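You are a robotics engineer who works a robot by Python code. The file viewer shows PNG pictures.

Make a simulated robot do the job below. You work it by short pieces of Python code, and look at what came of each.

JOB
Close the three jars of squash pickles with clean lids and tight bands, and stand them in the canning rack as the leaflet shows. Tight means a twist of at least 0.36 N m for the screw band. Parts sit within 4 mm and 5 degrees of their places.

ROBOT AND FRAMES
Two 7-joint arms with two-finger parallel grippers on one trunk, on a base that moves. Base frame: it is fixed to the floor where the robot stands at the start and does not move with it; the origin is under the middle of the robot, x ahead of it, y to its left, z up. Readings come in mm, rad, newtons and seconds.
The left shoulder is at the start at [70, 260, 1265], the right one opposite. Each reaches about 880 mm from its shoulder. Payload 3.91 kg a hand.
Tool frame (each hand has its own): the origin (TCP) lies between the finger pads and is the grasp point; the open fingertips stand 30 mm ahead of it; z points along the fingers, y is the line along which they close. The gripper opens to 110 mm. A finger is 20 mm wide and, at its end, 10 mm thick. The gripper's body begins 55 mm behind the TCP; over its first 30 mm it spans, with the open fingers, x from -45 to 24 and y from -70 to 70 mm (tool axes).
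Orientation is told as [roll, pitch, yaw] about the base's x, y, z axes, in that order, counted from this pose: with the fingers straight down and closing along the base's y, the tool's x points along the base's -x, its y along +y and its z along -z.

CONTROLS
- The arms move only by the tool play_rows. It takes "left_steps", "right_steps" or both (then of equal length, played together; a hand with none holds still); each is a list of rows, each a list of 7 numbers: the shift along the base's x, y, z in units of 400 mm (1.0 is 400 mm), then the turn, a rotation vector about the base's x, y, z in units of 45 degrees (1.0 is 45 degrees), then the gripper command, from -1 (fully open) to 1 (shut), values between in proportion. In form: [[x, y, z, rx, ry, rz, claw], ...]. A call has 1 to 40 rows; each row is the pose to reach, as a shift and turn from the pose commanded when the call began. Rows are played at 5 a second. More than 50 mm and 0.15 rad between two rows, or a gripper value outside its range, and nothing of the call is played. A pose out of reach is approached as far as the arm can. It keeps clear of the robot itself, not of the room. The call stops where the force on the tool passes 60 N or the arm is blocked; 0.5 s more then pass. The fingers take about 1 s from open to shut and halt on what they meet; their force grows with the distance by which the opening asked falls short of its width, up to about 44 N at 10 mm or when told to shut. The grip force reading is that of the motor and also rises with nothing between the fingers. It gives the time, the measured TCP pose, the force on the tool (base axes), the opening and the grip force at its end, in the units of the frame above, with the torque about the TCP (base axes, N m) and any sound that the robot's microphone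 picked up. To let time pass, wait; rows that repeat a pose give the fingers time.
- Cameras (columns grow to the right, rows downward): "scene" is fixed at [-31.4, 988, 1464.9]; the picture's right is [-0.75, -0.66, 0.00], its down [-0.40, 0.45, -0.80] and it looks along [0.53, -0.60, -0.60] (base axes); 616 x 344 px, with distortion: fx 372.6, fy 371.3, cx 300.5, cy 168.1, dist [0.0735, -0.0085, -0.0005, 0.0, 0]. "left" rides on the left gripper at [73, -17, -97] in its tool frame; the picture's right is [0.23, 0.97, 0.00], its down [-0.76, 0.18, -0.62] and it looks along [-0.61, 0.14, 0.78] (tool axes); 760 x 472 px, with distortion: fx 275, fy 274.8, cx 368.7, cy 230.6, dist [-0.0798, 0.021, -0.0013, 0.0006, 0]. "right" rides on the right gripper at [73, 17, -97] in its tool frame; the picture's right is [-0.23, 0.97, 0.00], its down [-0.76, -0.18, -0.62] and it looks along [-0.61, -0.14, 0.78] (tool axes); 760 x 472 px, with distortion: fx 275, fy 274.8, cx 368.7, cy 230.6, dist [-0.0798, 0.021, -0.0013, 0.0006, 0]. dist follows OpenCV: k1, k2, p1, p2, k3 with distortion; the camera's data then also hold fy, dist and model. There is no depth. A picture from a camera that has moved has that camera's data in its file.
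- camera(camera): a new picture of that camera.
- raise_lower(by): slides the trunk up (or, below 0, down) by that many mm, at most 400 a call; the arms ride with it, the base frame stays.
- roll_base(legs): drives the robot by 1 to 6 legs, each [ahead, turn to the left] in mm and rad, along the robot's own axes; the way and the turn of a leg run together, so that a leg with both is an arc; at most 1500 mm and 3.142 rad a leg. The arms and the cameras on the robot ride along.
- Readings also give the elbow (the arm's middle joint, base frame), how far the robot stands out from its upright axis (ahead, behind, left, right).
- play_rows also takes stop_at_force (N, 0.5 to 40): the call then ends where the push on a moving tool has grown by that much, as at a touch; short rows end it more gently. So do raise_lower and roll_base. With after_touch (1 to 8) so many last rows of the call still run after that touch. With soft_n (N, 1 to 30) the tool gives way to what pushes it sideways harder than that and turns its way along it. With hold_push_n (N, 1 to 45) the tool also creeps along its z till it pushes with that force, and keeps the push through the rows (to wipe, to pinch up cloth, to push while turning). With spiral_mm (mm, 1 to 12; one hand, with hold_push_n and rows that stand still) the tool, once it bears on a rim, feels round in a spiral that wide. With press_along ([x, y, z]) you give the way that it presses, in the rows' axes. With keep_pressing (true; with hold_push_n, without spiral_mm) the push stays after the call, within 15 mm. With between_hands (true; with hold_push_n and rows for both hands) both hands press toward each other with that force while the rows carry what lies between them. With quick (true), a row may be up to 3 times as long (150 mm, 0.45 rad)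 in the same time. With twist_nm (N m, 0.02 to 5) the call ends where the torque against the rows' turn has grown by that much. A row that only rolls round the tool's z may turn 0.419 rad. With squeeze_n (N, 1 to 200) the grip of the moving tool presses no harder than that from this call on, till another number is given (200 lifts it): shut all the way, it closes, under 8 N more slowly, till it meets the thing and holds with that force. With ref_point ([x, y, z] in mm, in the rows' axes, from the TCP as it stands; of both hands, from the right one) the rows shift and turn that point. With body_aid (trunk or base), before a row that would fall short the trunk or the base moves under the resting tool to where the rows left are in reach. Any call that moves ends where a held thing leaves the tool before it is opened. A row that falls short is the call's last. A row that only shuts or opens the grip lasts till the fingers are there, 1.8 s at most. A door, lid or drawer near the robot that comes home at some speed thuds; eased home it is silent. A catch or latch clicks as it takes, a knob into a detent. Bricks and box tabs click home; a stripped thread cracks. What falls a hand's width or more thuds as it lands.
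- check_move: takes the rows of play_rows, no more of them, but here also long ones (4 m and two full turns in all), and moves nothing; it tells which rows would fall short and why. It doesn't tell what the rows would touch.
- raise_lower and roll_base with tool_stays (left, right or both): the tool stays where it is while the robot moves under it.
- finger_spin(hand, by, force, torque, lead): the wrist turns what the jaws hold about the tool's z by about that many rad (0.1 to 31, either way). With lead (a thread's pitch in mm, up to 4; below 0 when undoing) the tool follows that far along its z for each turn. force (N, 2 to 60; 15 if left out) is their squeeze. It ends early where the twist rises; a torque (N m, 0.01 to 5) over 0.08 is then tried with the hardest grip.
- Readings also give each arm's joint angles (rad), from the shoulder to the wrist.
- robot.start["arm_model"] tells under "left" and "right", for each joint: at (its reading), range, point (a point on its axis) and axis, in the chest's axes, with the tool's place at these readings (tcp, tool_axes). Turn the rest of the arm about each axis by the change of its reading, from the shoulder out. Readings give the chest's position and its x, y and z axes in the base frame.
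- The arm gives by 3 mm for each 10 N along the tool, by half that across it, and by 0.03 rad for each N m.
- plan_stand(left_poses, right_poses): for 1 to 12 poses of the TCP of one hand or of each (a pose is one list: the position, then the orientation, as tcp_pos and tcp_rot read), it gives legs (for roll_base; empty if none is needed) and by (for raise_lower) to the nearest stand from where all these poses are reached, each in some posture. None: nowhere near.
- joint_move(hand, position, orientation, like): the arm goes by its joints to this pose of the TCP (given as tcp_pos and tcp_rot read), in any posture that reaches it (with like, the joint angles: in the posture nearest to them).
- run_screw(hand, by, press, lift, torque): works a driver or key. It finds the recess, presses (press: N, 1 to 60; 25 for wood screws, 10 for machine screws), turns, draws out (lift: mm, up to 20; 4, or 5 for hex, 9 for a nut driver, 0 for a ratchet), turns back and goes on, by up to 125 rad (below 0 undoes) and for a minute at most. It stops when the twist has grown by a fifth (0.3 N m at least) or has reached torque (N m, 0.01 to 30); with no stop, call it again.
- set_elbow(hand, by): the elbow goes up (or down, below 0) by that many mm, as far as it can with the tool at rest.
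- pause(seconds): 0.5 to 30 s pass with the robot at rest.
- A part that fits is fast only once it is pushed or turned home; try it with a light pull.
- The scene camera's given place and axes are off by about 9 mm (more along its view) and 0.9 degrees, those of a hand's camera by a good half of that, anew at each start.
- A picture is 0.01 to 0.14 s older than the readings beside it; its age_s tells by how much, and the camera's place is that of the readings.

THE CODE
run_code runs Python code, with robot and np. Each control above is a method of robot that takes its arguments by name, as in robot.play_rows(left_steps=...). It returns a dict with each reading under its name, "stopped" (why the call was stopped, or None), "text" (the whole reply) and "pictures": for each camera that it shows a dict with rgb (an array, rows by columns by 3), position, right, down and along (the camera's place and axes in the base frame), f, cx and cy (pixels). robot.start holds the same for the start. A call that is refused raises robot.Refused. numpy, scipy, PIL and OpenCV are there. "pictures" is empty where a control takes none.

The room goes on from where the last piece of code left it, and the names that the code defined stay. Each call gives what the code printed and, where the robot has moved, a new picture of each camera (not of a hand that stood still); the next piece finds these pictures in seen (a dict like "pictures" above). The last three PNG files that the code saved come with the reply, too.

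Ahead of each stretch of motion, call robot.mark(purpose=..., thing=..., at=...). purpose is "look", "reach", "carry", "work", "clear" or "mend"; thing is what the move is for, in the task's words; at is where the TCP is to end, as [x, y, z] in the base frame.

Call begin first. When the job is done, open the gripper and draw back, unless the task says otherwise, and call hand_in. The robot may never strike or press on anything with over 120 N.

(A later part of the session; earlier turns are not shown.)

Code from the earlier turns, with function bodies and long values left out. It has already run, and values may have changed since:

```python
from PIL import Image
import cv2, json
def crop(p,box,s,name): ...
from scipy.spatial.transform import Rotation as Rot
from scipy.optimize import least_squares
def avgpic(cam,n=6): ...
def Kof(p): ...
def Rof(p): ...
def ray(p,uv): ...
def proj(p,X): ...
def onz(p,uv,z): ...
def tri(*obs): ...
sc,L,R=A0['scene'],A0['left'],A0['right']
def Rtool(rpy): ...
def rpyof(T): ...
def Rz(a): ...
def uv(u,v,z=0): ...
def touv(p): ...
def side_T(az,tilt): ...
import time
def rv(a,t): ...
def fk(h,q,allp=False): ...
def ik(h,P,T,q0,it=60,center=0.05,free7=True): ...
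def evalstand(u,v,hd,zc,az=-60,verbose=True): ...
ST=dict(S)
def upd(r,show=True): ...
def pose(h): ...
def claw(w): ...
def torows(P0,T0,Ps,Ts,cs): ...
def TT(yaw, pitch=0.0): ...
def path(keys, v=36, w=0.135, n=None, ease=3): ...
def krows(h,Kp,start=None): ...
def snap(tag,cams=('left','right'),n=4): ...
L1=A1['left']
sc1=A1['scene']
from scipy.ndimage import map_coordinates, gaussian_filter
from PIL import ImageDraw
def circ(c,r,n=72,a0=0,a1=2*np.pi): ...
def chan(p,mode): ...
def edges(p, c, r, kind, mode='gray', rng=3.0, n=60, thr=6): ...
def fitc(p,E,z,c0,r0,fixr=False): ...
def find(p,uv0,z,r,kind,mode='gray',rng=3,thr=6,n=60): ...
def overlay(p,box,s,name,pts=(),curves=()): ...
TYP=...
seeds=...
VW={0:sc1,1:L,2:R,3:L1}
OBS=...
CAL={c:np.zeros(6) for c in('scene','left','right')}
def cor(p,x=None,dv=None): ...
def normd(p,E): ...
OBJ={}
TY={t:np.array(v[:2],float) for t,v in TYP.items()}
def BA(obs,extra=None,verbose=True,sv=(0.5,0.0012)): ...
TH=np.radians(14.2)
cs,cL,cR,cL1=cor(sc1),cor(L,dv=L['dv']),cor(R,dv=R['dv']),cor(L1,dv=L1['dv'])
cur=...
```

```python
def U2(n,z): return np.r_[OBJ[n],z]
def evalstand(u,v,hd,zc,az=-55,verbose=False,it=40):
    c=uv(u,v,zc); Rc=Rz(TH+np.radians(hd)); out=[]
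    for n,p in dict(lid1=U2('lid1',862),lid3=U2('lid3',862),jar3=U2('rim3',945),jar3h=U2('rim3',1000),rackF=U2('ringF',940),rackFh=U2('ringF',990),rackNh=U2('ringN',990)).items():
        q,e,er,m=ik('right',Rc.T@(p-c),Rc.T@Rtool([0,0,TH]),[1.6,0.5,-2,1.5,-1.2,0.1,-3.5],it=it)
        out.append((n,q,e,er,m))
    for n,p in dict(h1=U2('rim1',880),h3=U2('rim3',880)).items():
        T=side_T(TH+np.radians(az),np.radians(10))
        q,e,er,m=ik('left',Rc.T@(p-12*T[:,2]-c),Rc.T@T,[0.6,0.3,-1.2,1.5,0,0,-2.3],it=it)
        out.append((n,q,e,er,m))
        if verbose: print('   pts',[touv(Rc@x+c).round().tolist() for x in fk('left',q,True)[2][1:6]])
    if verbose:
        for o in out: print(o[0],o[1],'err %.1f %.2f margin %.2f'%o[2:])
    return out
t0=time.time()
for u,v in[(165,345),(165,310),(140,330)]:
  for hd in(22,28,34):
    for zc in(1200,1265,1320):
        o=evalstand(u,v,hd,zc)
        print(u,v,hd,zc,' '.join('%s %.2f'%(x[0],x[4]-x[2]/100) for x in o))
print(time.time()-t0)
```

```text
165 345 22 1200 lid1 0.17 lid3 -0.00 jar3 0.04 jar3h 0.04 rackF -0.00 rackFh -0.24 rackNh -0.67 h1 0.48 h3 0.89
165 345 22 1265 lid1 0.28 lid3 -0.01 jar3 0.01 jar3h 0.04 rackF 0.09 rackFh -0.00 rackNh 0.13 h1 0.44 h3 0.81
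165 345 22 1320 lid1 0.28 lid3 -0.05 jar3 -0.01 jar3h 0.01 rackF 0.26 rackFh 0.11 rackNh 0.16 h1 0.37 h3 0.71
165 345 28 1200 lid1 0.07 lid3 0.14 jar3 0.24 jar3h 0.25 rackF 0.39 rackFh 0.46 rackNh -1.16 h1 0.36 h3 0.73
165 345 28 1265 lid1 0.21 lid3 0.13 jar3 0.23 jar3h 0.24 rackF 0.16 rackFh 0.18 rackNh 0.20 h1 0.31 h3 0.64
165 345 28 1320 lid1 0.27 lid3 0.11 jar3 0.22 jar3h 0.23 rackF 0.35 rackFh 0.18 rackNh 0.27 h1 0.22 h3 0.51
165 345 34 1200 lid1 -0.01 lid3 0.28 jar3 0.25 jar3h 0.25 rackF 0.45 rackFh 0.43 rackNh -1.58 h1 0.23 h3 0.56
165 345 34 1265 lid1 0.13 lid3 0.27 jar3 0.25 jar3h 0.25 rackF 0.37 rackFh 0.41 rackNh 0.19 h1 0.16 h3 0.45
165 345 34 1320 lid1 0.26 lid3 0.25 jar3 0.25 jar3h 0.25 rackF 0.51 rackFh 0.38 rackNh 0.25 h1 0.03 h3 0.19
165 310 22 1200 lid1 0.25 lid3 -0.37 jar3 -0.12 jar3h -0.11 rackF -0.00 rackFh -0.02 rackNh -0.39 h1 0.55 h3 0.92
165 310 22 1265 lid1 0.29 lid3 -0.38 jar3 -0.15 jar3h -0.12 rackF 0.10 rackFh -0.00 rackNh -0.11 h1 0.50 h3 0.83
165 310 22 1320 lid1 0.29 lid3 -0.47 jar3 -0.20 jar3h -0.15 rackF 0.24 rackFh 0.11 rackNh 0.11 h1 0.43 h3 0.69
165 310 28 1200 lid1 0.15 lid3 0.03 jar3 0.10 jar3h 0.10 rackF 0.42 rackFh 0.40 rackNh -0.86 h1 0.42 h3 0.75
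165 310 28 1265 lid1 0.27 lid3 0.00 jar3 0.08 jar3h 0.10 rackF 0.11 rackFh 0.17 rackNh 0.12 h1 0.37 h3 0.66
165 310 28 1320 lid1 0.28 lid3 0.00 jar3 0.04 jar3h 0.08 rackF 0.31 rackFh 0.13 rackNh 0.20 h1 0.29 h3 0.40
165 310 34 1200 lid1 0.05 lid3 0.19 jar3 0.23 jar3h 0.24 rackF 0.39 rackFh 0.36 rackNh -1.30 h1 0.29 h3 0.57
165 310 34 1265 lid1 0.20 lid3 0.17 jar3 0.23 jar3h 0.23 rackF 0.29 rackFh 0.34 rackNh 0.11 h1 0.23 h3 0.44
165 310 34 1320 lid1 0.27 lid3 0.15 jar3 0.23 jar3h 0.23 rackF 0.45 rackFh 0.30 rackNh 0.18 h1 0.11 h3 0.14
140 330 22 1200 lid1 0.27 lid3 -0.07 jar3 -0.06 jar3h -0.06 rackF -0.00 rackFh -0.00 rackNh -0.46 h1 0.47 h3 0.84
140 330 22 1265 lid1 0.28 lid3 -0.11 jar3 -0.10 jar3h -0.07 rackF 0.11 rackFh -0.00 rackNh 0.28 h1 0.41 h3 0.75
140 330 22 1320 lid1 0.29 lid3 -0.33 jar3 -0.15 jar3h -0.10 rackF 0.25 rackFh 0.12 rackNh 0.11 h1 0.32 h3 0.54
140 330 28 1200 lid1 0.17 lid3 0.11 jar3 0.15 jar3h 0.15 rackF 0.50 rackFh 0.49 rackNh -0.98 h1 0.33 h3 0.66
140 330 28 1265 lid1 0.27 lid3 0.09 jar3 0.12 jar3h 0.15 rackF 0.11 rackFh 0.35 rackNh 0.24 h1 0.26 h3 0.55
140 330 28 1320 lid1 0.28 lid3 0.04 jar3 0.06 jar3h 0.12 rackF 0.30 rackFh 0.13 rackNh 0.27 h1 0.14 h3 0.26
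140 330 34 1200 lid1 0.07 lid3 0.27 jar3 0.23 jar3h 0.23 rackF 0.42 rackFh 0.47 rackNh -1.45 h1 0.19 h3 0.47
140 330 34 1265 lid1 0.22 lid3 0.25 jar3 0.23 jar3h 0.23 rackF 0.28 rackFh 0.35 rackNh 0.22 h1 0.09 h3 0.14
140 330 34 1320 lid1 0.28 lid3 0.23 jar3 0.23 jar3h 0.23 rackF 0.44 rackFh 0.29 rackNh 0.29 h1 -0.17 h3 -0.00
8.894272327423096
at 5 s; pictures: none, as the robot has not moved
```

```python
# shelf edges: a level line along the table, seen by two cameras
for nm,ps,pr in [('low shelf',[(230+640/5,130+600/5),(230+460/5,130+975/5)],[(400,93),(470,57)]),('mid shelf',[(230+640/5,130+375/5),(230+400/5,130+830/5)],[(420,107),(480,72)])]:
    for z in(100,150,200,400,450,500): print(nm,z,[touv(onz(cs,p,z))[:2] for p in ps],[touv(onz(cR,p,z))[:2] for p in pr])
overlay(R,(360,0,600,170),5,'a.png',[np.array([(400,93),(470,57),(420,107),(480,72)])])
P,T=pose('left')
Kp=path([[*P,np.radians(-135),0,-1],[540,260,1120,np.radians(-262),np.radians(80),claw(92)]])
rows=krows('left',Kp); print(len(rows))
print(robot.check_move(left_steps=rows)['text'])
q=np.array(ST['left_joint angles'])
for k in Kp[::2]:
    q,e,er,m=ik('left',k[:3]-np.array(ST['chest position']),TT(k[3],k[4]),q,it=25,center=0.02)
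    print(q,round(e,1),fk('left',q,True)[2][3].round())
evalstand(155,325,31,1265,verbose=True);
```

```text
low shelf 100 [array([ 492.08, -170.83]), array([487.56, 239.47])] [array([520.78,   0.79]), array([523.2 , 287.96])]
low shelf 150 [array([ 481.59, -128.92]), array([477.24, 266.32])] [array([509.17,   0.53]), array([511.49, 275.55])]
low shelf 200 [array([471.11, -87.01]), array([466.92, 293.18])] [array([497.57,   0.27]), array([499.79, 263.14])]
low shelf 400 [array([429.17,  80.64]), array([425.65, 400.62])] [array([451.14,  -0.77]), array([452.96, 213.5 ])]
low shelf 450 [array([418.69, 122.55]), array([415.33, 427.48])] [array([439.54,  -1.02]), array([441.25, 201.09])]
low shelf 500 [array([408.2 , 164.46]), array([405.01, 454.34])] [array([427.93,  -1.28]), array([429.54, 188.68])]
mid shelf 100 [array([ 598.3 , -458.45]), array([583.4, 148.8])] [array([607.72,  52.02]), array([590.64, 308.83])]
mid shelf 150 [array([ 583.92, -405.99]), array([569.57, 178.98])] [array([592.43,  49.6 ]), array([576.08, 295.54])]
mid shelf 200 [array([ 569.54, -353.52]), array([555.73, 209.17])] [array([577.15,  47.17]), array([561.52, 282.25])]
mid shelf 400 [array([ 512.01, -143.67]), array([500.39, 329.91])] [array([516.01,  37.46]), array([503.27, 229.07])]
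mid shelf 450 [array([497.63, -91.2 ]), array([486.56, 360.1 ])] [array([500.73,  35.03]), array([488.71, 215.78])]
mid shelf 500 [array([483.25, -38.74]), array([472.72, 390.28])] [array([485.45,  32.6 ]), array([474.15, 202.49])]
22
left hand would fall short: row 7, 8, 9, 10, 11 (row 7: joint 2, 4 at its end (1 is at the shoulder); short by 13.0 mm and 0.14 rad; another posture of the arm reaches the last pose; with body_aid the robot looks for a place from which the rows are in reach)
[-0.2   2.27  0.26  2.4  -1.04  0.42  0.29] 0.0 [149. 545. 238.]
[-0.26  2.29  0.34  2.44 -1.03  0.3   0.23] 0.0 [165. 537. 242.]
[-0.32  2.31  0.41  2.5  -1.01  0.12  0.11] 0.0 [180. 531. 242.]
[-0.27  2.57  0.06  2.51 -0.53 -0.11 -0.16] 3.5 [184. 464. 299.]
[-0.29  2.57 -0.05  2.51 -0.3  -0.26 -0.47] 5.7 [190. 467. 295.]
[-0.31  2.3   0.07  2.51 -0.35 -0.35 -0.79] 0.0 [177. 541. 232.]
[-0.38  2.06  0.15  2.44 -0.29 -0.27 -1.17] 0.0 [166. 591. 159.]
[-0.52  1.96  0.23  2.31 -0.13 -0.08 -1.48] 0.0 [170. 608. 114.]
[-0.74  2.    0.28  2.15  0.13  0.2  -1.65] 0.0 [202. 601. 102.]
[-0.97  2.12  0.34  1.93  0.44  0.49 -1.67] 0.0 [255. 578.  92.]
[-1.14  2.22  0.38  1.74  0.72  0.69 -1.56] 0.0 [299. 554.  74.]
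   pts [[81.0, 584.0, 1265.0], [162.0, 611.0, 1190.0], [365.0, 650.0, 1022.0], [567.0, 557.0, 947.0], [620.0, 510.0, 915.0]]
   pts [[81.0, 584.0, 1265.0], [157.0, 644.0, 1206.0], [354.0, 760.0, 1069.0], [564.0, 783.0, 968.0], [620.0, 771.0, 915.0]]
lid1 [ 1.45  0.54 -2.06  2.28 -1.2  -0.43 -2.48] err 0.0 0.00 margin 0.23
lid3 [ 1.43 -0.25 -1.93  1.03 -1.23  0.05 -2.86] err 0.0 0.00 margin 0.15
jar3 [ 1.61 -0.14 -2.08  0.74 -1.24  0.4  -3.23] err 0.0 0.00 margin 0.23
jar3h [ 1.74 -0.12 -2.12  0.85 -1.23  0.5  -3.16] err 0.0 0.00 margin 0.23
rackF [ 1.07  1.69 -1.37  1.96 -1.27 -0.06 -3.91] err 0.0 0.00 margin 0.20
rackFh [ 0.49  1.8  -0.79  2.02 -1.23  0.06 -3.85] err 0.0 0.00 margin 0.24
rackNh [ 0.59  1.98 -1.05  2.34 -1.04 -0.04 -3.72] err 0.0 0.00 margin 0.18
h1 [ 0.84 -0.16 -1.39  0.89 -0.27  0.33 -2.46] err 0.0 0.00 margin 0.24
h3 [ 1.02  0.11 -1.44  0.63 -0.38  0.86 -2.43] err 0.0 0.00 margin 0.51
at 5 s; pictures: scene, a.png
```

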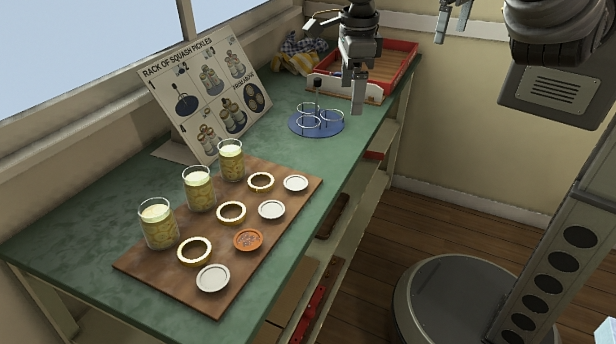

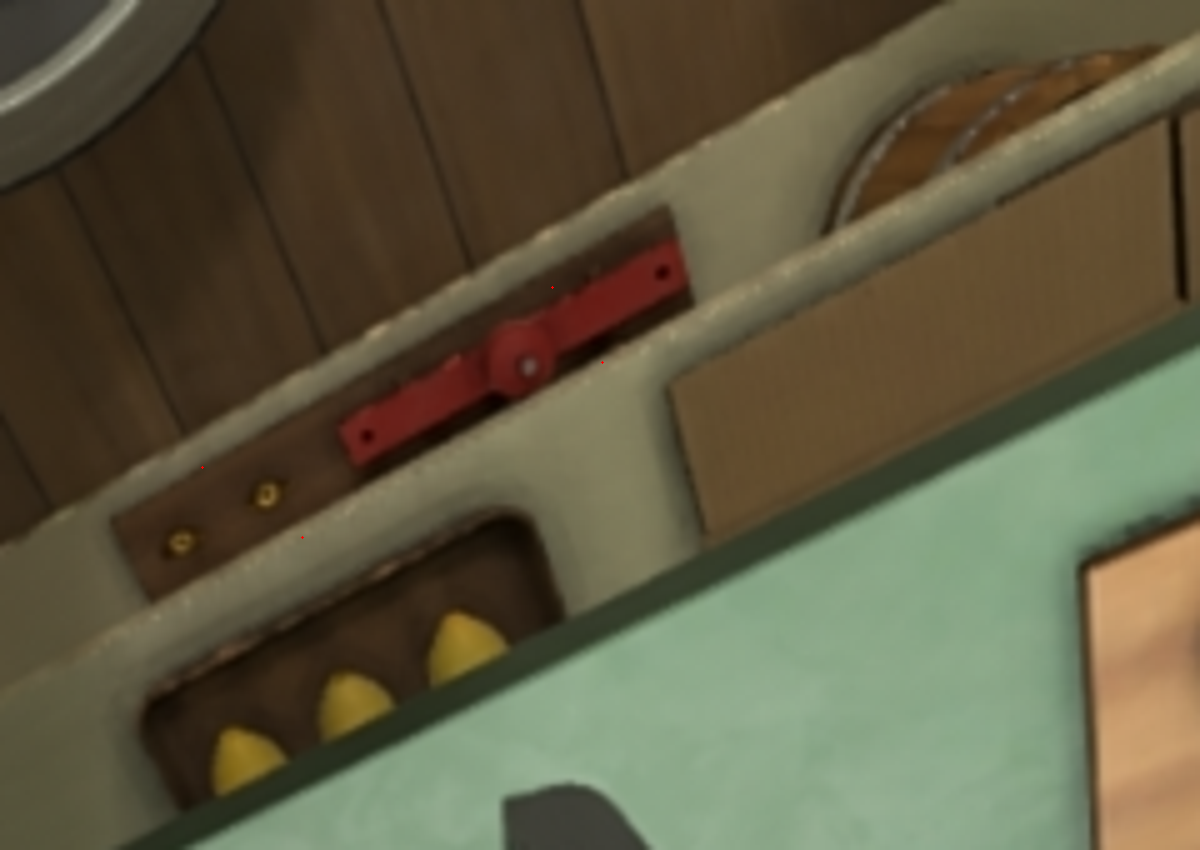

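```python
ch=np.array(ST['chest position']); qa=np.array(ST['left_joint angles'])
for Pt,yw,pt in [([560,270,1100],-250,80),([520,300,1080],-250,80)]:
    Tt=TT(np.radians(yw),np.radians(pt))
    qb,e,er,m=ik('left',np.array(Pt)-ch,Tt,[0.9,0.4,-1.2,1.4,-0.3,0.6,-2.3],free7=False)
    print(qb,e,er,m,rpyof(Tt))
    for s in np.linspace(0,1,9):
        P_,T_,pts,_=fk('left',qa+(qb-qa)*s,True); print(round(s,2),(P_+ch).round(),'z',T_[:,2],'elbow',(pts[3]+ch).round(),'wrist',(pts[5]+ch).round())
```

```text
[ 0.99  1.14 -1.12  1.77 -0.34  0.57 -1.98] 6.355287432313019e-14 6.060418173913384e-16 0.7422974520613175 [-0.    1.4   1.92]
0.0 [ 334.  420. 1152.] z [-0. -0. -1.] elbow [ 143.  546. 1504.] wrist [ 334.  420. 1342.]
0.12 [ 349.  428. 1146.] z [ 0.1  -0.2  -0.98] elbow [ 106.  581. 1466.] wrist [ 331.  466. 1331.]
0.25 [ 369.  432. 1137.] z [ 0.2  -0.38 -0.9 ] elbow [  82.  608. 1418.] wrist [ 330.  504. 1309.]
0.38 [ 393.  429. 1126.] z [ 0.3  -0.54 -0.79] elbow [  73.  627. 1364.] wrist [ 337.  531. 1277.]
0.5 [ 423.  418. 1115.] z [ 0.37 -0.66 -0.65] elbow [  80.  637. 1311.] wrist [ 353.  544. 1239.]
0.62 [ 456.  397. 1105.] z [ 0.41 -0.76 -0.51] elbow [ 101.  639. 1261.] wrist [ 379.  541. 1202.]
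0.75 [ 492.  365. 1098.] z [ 0.41 -0.83 -0.38] elbow [ 135.  631. 1221.] wrist [ 414.  523. 1169.]
0.88 [ 528.  322. 1096.] z [ 0.39 -0.89 -0.26] elbow [ 179.  616. 1192.] wrist [ 454.  490. 1145.]
1.0 [ 560.  270. 1100.] z [ 0.34 -0.93 -0.17] elbow [ 229.  593. 1177.] wrist [ 496.  446. 1133.]
[ 0.86  1.25 -1.08  1.84 -0.27  0.62 -2.02] 3.639754730461873e-13 1.0742541140993683e-15 0.676280346713722 [-0.    1.4   1.92]
0.0 [ 334.  420. 1152.] z [-0. -0. -1.] elbow [ 143.  546. 1504.] wrist [ 334.  420. 1342.]
0.12 [ 345.  425. 1144.] z [ 0.08 -0.2  -0.98] elbow [ 110.  578. 1469.] wrist [ 331.  462. 1330.]
0.25 [ 362.  426. 1134.] z [ 0.17 -0.38 -0.91] elbow [  87.  604. 1427.] wrist [ 330.  498. 1308.]
0.38 [ 382.  423. 1124.] z [ 0.25 -0.53 -0.81] elbow [  75.  623. 1379.] wrist [ 334.  524. 1277.]
0.5 [ 406.  415. 1112.] z [ 0.32 -0.66 -0.68] elbow [  76.  634. 1330.] wrist [ 345.  540. 1241.]
0.62 [ 433.  398. 1101.] z [ 0.37 -0.76 -0.54] elbow [  89.  639. 1283.] wrist [ 364.  542. 1203.]
0.75 [ 462.  374. 1091.] z [ 0.38 -0.83 -0.4 ] elbow [ 113.  637. 1241.] wrist [ 390.  532. 1167.]
0.88 [ 492.  341. 1083.] z [ 0.37 -0.89 -0.28] elbow [ 146.  627. 1206.] wrist [ 421.  509. 1136.]
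1.0 [ 520.  300. 1080.] z [ 0.34 -0.93 -0.17] elbow [ 187.  611. 1182.] wrist [ 456.  476. 1113.]
at 5 s; pictures: none, as the robot has not moved
```

```python
Pt=np.array([590,225,1100.]);Tt=TT(np.radians(-255),np.radians(80))
qb,e,er,m=ik('left',Pt-ch,Tt,[1.0,0.8,-1.2,1.6,-0.3,0.6,-2.1],free7=False)
print(qb,e,fk('left',qb,True)[2][3]+ch)
robot.mark(purpose='reach',thing='jars (left hand ready for the side grip)',at=Pt.tolist())
upd(robot.joint_move(hand='left',position=Pt.tolist(),orientation=rpyof(Tt).tolist(),like=qb.tolist()))
print(ST['left_elbow'],ST['stands out'])
A2=snap('side',('left','scene','right'))
```

```text
[ 1.15  1.   -1.29  1.65 -0.33  0.62 -1.98] 6.355287432313019e-14 [ 281.26  563.08 1181.1 ]
t 7.8 stopped: None
  left [589.5, 224.2, 1100.8] [0.001, 1.395, 1.828] F [0.1, 0.0, 0.1] T [0.03, -0.02, 0.0] w 109.9 g 0.0 q [ 1.12  1.   -1.24  1.65 -0.38  0.61 -2.  ]
  right [315.1, 33.4, 1180.3] [0.0, 0.0, 0.0] F [-0.8, 0.2, 0.5] T [0.02, -0.05, 0.02] w 110.0 g 0.1 q [ 2.17 -0.07 -1.5   2.08 -1.27  0.53 -2.45]
   robot x, y, heading: [3.5, -0.0, -0.001] | chest position: [-0.5, 0.4, 1266.6]
[280.8, 563.4, 1175.9] [661.0, 284.0, 639.0, 323.0]
at 8 s; pictures: scene, left
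```

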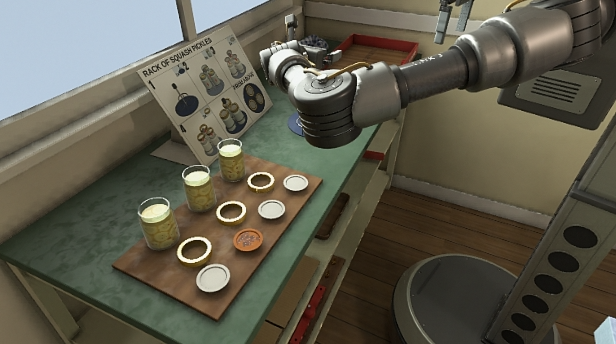

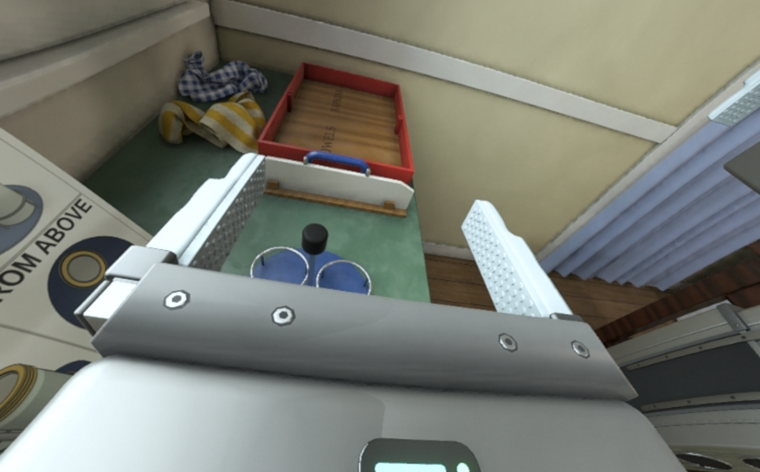

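```python
L2=A2['left']; cL2=cor(L2)
for p in [(430,256),(465,262),(550,271),(610,281),(662,290),(630,310),(597,329)]: print(p,touv(onz(cL2,p,0)))
for p in [(225,256),(250,266),(280,277)]: print('L1 shelf',touv(onz(cL1,p,0)))
cb=np.array([-56,610.]); start=touv([0,0,0])[:2]; dest=np.array([155,325.])
d=dest-start; hb=np.arctan2(-d[1],-d[0]); print(np.degrees(hb),np.linalg.norm(d))
parts={'Lelb':(281,563,70),'Lsh':(70,260,80),'Rsh':(70,-260,80),'Relb':(380,-203,70),'Ltcp':(590,225,75),'Lwr':(540,420,70),'base':(0,0,284)}
def cabd(p): return np.hypot(max(p[0]-cb[0],0),max(cb[1]-p[1],0))
tr=[(start,h) for h in np.linspace(-TH,hb,30)]+[(start+d*s,hb) for s in np.linspace(0,1,20)]+[(dest,h) for h in np.linspace(hb,np.radians(31),40)]
for n,(x,y,r) in parts.items():
    Pp=np.array([c+Rz(h)[:2,:2]@[x,y] for c,h in tr])
    print(n,'cab clear %.0f'%(min(cabd(p) for p in Pp)-r),'u',Pp[:,0].min()-r,Pp[:,0].max()+r,'v',Pp[:,1].min()-r,Pp[:,1].max()+r)
crop(L2,(480,60,760,472),3,'a.png'); crop(L2,(0,120,200,472),3.5,'b.png')
```

```text
(430, 256) [  42.15 -822.64    0.  ]
(465, 262) [-183.98 -824.18    0.  ]
(550, 271) [-819.61 -873.86    0.  ]
(610, 281) [-1336.31  -880.64     0.  ]
(662, 290) [-1831.43  -883.77     0.  ]
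(630, 310) [-1360.11  -662.37    -0.  ]
(597, 329) [-983.53 -493.52    0.  ]
L1 shelf [-1015.33   203.78     0.  ]
L1 shelf [-982.66   40.96    0.  ]
L1 shelf [-933.94 -160.43    0.  ]
-115.49755149333777 360.06943774777665
Lelb cab clear 92 u 35.897575322933065 854.1988791997845 v -565.9876659265361 1024.1800998054728
Lsh cab clear 60 u 1.0918115725337856 504.23493908347643 v -255.1051141534694 674.2245692038207
Rsh cab clear 156 u -349.2581378565581 428.91161052576194 v -349.22730798425226 453.7405987849863
Relb cab clear 471 u -416.80810673932586 655.7741981855631 v -500.7269465841324 416.7095064232918
Ltcp cab clear 526 u -125.89296140939436 861.3976926840201 v -706.3239746948717 896.7351068549071
Lwr cab clear 388 u 76.63838266936085 908.939649958946 v -738.2044483001547 1033.1308267463164
base cab clear 71 u -284.0 439.0 v -284.0 609.0
at 8 s; pictures: a.png, b.png
```

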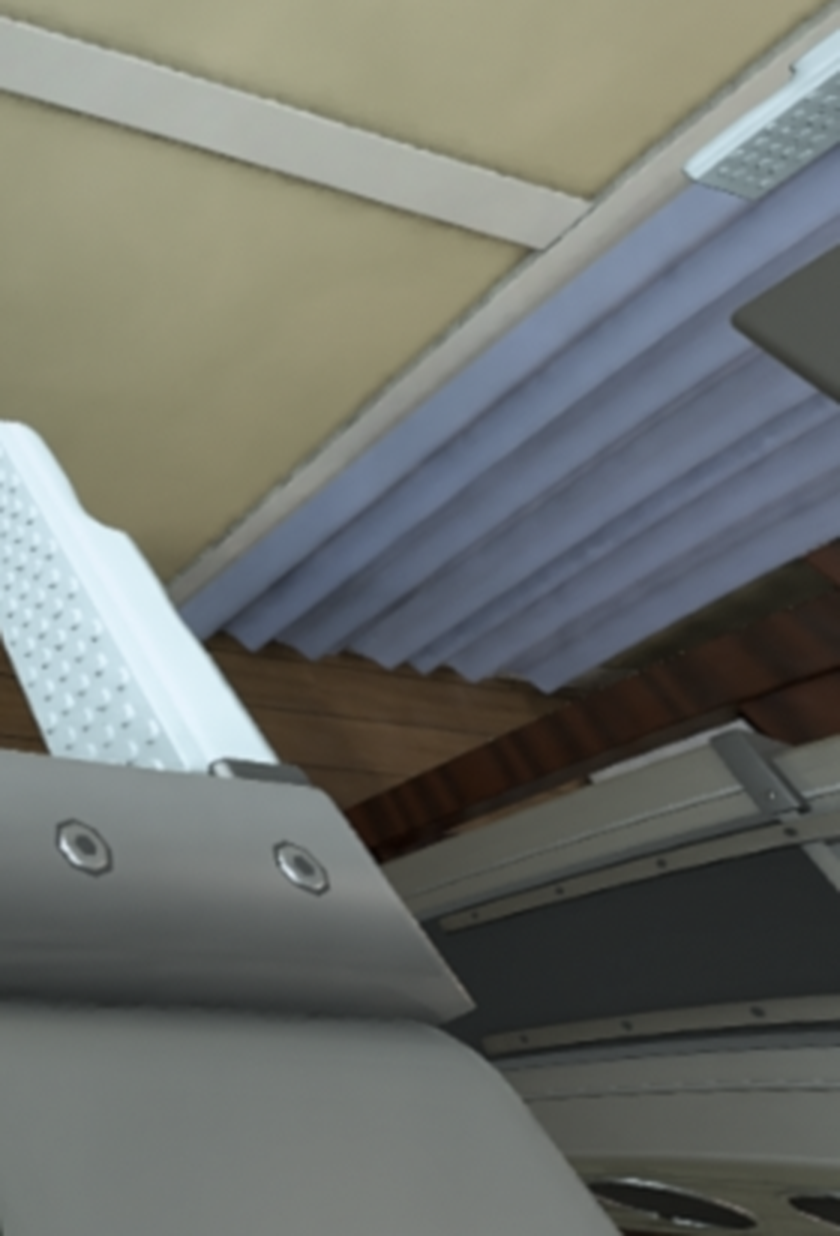

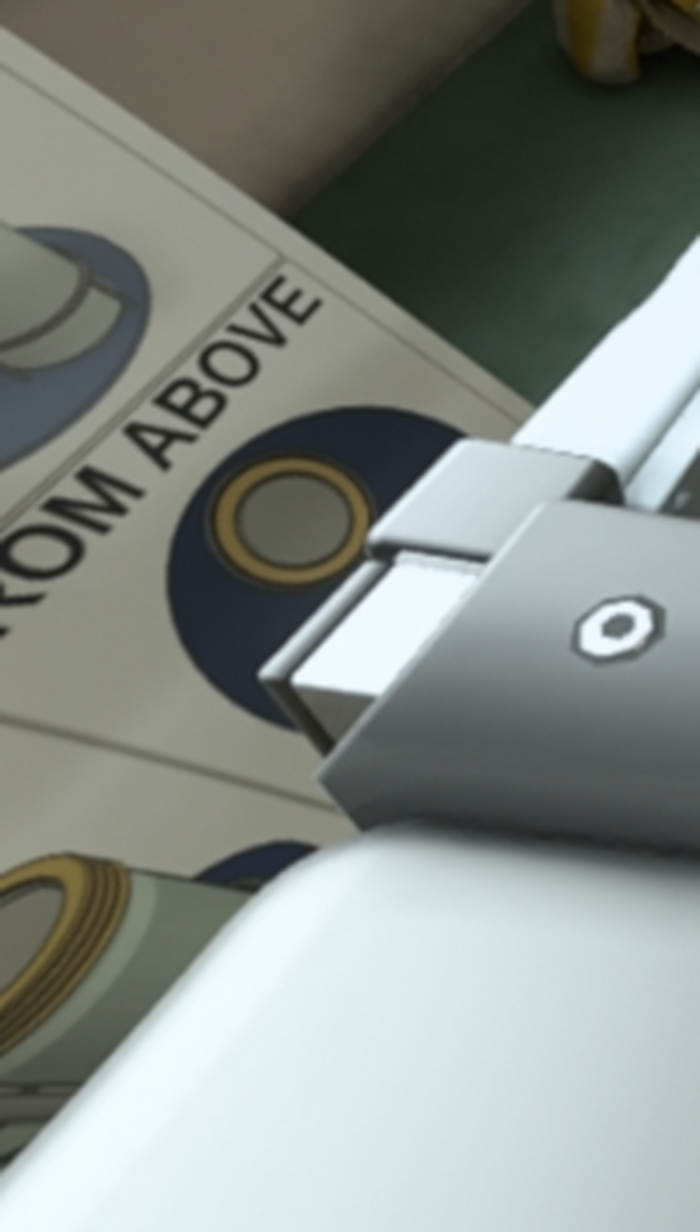

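```python
b=np.array(ST['robot x, y, heading']); D=uv(155,325)[:2]; d=D-b[:2]
hb=np.arctan2(-d[1],-d[0]); print(D,hb,np.linalg.norm(d))
robot.mark(purpose='reach',thing='lids, bands and jars (stand in front of the board)',at=[269,571,1180])
upd(robot.roll_base(legs=[[0,float(hb-b[2])],[-float(np.linalg.norm(d)),0]]))
print(touv([*ST['robot x, y, heading'][:2],0]))
```

```text
[ 70.54 353.09] -1.7584259056217846 359.40016151671114
t 14.8 stopped: None
  left [169.1, -274.4, 1100.3] [0.004, 1.395, 0.045] F [-0.4, 0.6, 0.3] T [0.01, -0.03, -0.01] w 109.9 g 0.0 q [ 1.12  1.   -1.23  1.65 -0.38  0.61 -2.  ]
  right [40.2, 35.4, 1179.3] [0.0, -0.001, -1.788] F [-0.2, -1.1, -0.9] T [-0.04, -0.02, 0.0] w 110.0 g 0.1 q [ 2.17 -0.07 -1.5   2.08 -1.27  0.53 -2.45]
   robot x, y, heading: [75.0, 346.7, -1.779] | chest position: [76.4, 349.7, 1267.2]
[157.76 317.71   0.  ]
at 15 s; pictures: scene, right, left
```

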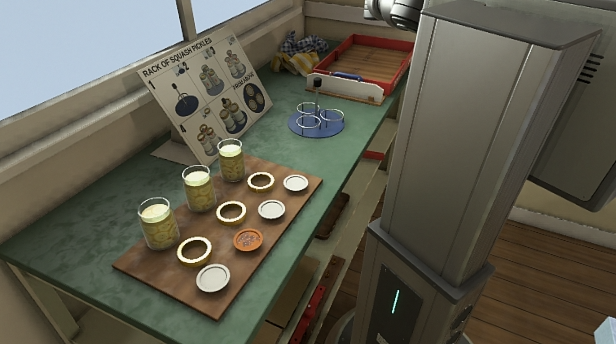

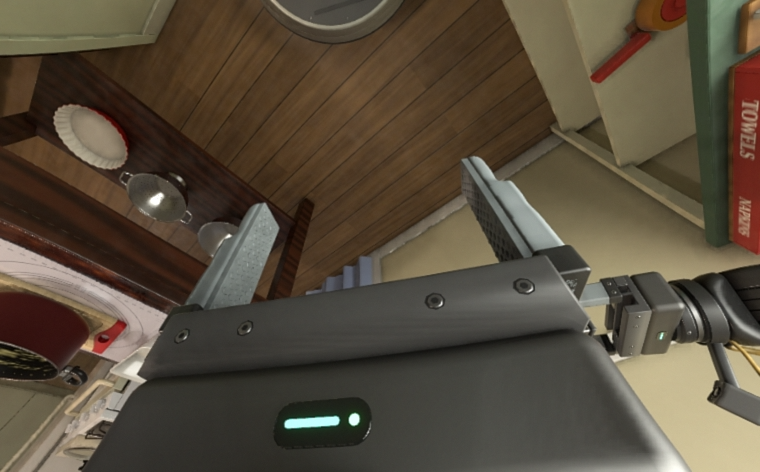

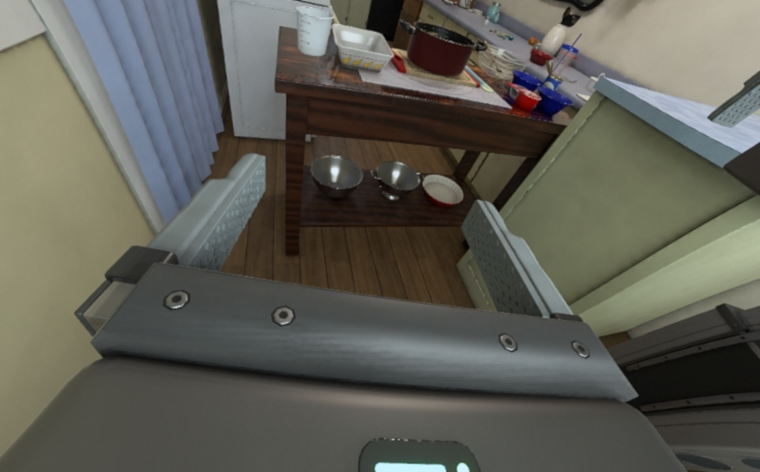

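```python
A3=snap('backed',('left','scene','right'))
cL3=cor(A3['left']); cs3=cor(A3['scene'])
crop(A3['left'],(540,40,760,340),4,'a.png')
for z in (880,920,960,1000,1040,1080):
    print(z,'scene',touv(onz(cs3,(609,316),z))[:2],'left edge',[touv(onz(cL3,p,z))[:2] for p in[(600,76),(660,108),(738,152)]])
cR3=cor(A3['right'])
print('cab floor',[touv(onz(cR3,p,0))[:2] for p in[(177,0),(153,42)]],[touv(onz(cL3,p,0))[:2] for p in[(458,265),(477,308)]])
crop(A3['scene'],(300,0,616,344),3.2,'b.png')
print(ST['stands out'])
```

```text
880 scene [-78.82 418.51] left edge [array([-1854.03,  2096.73]), array([-1333.66,  2208.9 ]), array([-758.49, 2143.48])]
920 scene [-59.26 456.47] left edge [array([-1592.4 ,  1781.59]), array([-1139.25,  1879.27]), array([-638.38, 1822.29])]
960 scene [-39.69 494.42] left edge [array([-1330.76,  1466.44]), array([-944.84, 1549.63]), array([-518.28, 1501.11])]
1000 scene [-20.12 532.38] left edge [array([-1069.12,  1151.29]), array([-750.43, 1219.99]), array([-398.18, 1179.92])]
1040 scene [ -0.55 570.33] left edge [array([-807.48,  836.15]), array([-556.02,  890.35]), array([-278.07,  858.73])]
1080 scene [ 19.02 608.29] left edge [array([-545.85,  521.  ]), array([-361.61,  560.71]), array([-157.97,  537.55])]
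cab floor [array([-393.48,  590.13]), array([-592.56,  590.42])] [array([-590.73,  618.25]), array([-315.92,  623.77])]
[660.0, 284.0, 639.0, 323.0]
at 15 s; pictures: a.png, b.png
```

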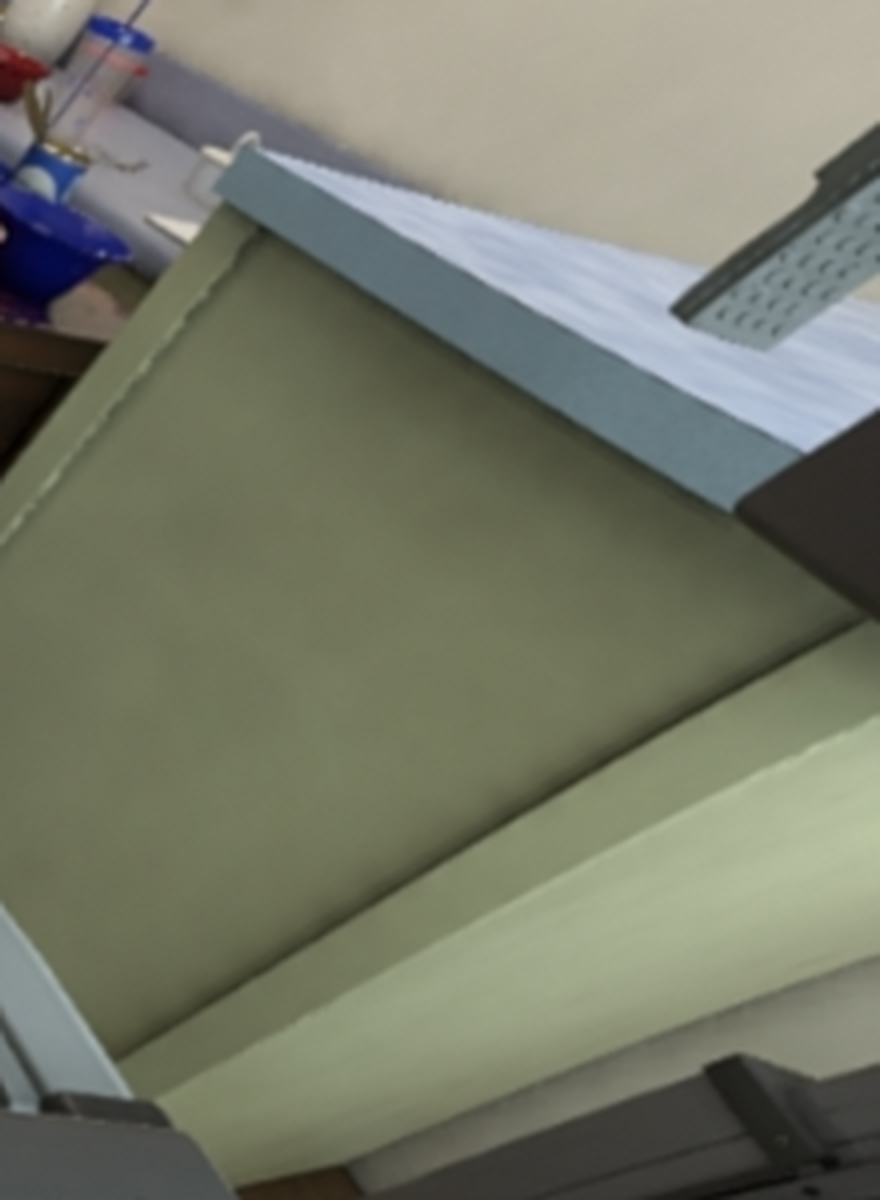

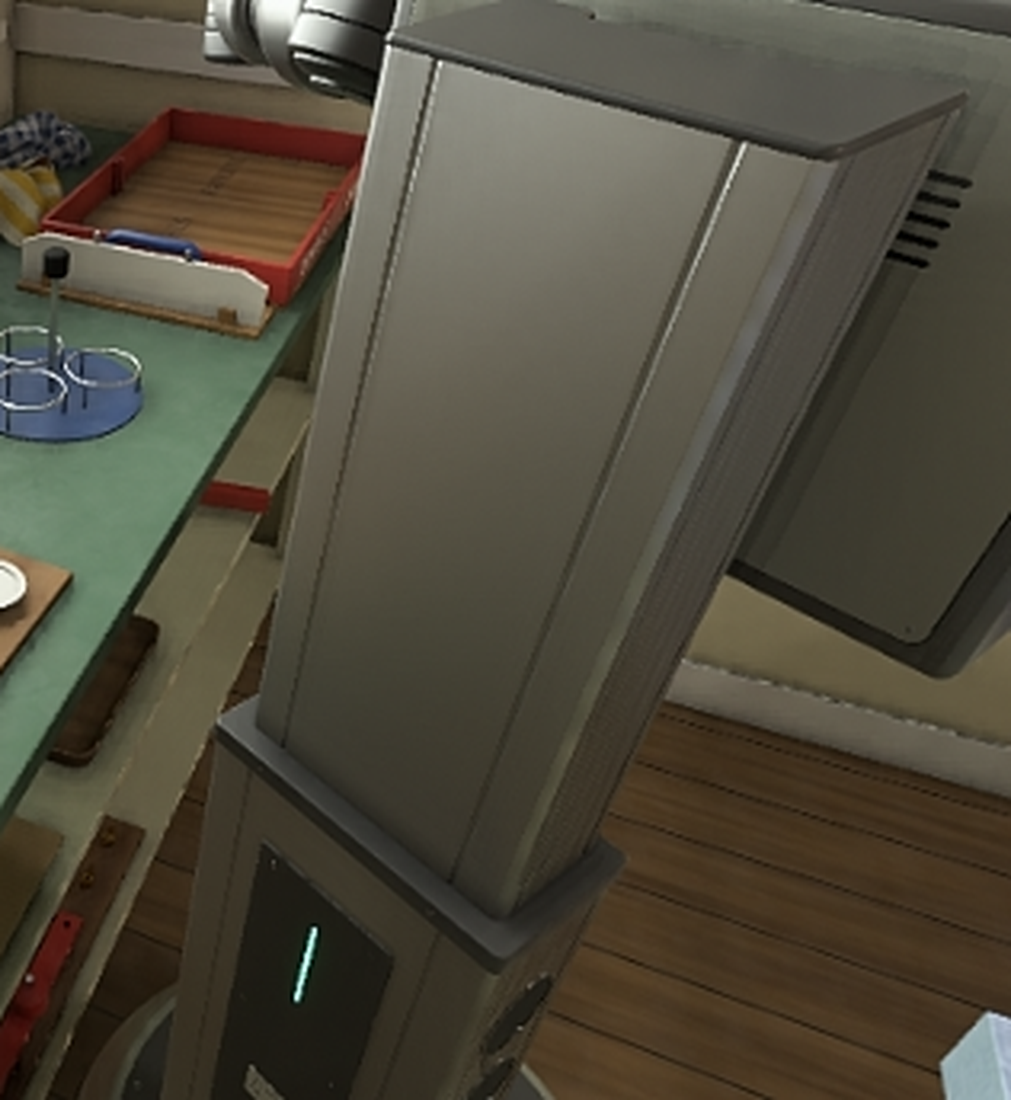

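```python
b=np.array(ST['robot x, y, heading'])
def colfit(a,c):
    f=lambda x:np.r_[proj(cs3,Rz(b[2])@[x[0],x[1],x[2]]+[b[0],b[1],0])-a,proj(cs3,Rz(b[2])@[x[0],-x[1],x[2]]+[b[0],b[1],0])-c]
    o=least_squares(f,[-200,70,1200]);return o.x,np.hypot(*o.x[:2]),o.fun
print(colfit((421,12),(558,49)));print(colfit((368,226),(456,303)))
print(np.hypot(*(touv([b[0],b[1],0])[:2]-[16,598])))
```

```text
(array([-160.45,   87.72, 1318.02]), np.float64(182.86935268034972), array([-0.13,  0.49,  0.1 , -0.38]))
(array([-176.38,  105.3 ,  894.56]), np.float64(205.4247556464707), array([-0.98,  1.18,  0.8 , -0.96]))
314.09893163229236
at 15 s; pictures: none, as the robot has not moved
```

```python
upd(robot.roll_base(legs=[[0,float(TH+np.radians(31.5)-b[2])]]))
print(touv([*ST['robot x, y, heading'][:2],0]),ST['left_elbow'],ST['right_elbow'])
A4=snap('stand',('left','scene','right'),6)
cur=[circ(U2(n,TY[n[:-1]][0]),TY[n[:-1]][1],40) for n in OBJ]
overlay(cor(A4['right']),(0,0,760,330),2.2,'a.png',curves=cur)
overlay(cor(A4['left']),(0,0,760,330),2.2,'b.png',curves=cur)
```

```text
t 21.2 stopped: None
  left [324.6, 927.9, 1099.4] [0.01, 1.395, 2.637] F [-0.2, -0.1, -0.2] T [0.01, -0.02, 0.03] w 109.9 g 0.1 q [ 1.12  1.   -1.23  1.65 -0.38  0.61 -2.  ]
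  right [271.9, 597.1, 1179.6] [-0.001, -0.001, 0.799] F [0.3, 0.1, -0.1] T [0.02, -0.03, 0.0] w 110.0 g 0.0 q [ 2.17 -0.07 -1.5   2.08 -1.27  0.53 -2.45]
   robot x, y, heading: [76.2, 350.4, 0.8] | chest position: [75.5, 347.7, 1266.7]
[159.83 321.     0.  ] [-132.6, 941.9, 1173.5] [483.8, 476.8, 1478.3]
at 21 s; pictures: scene, right, left, a.png, b.png
```

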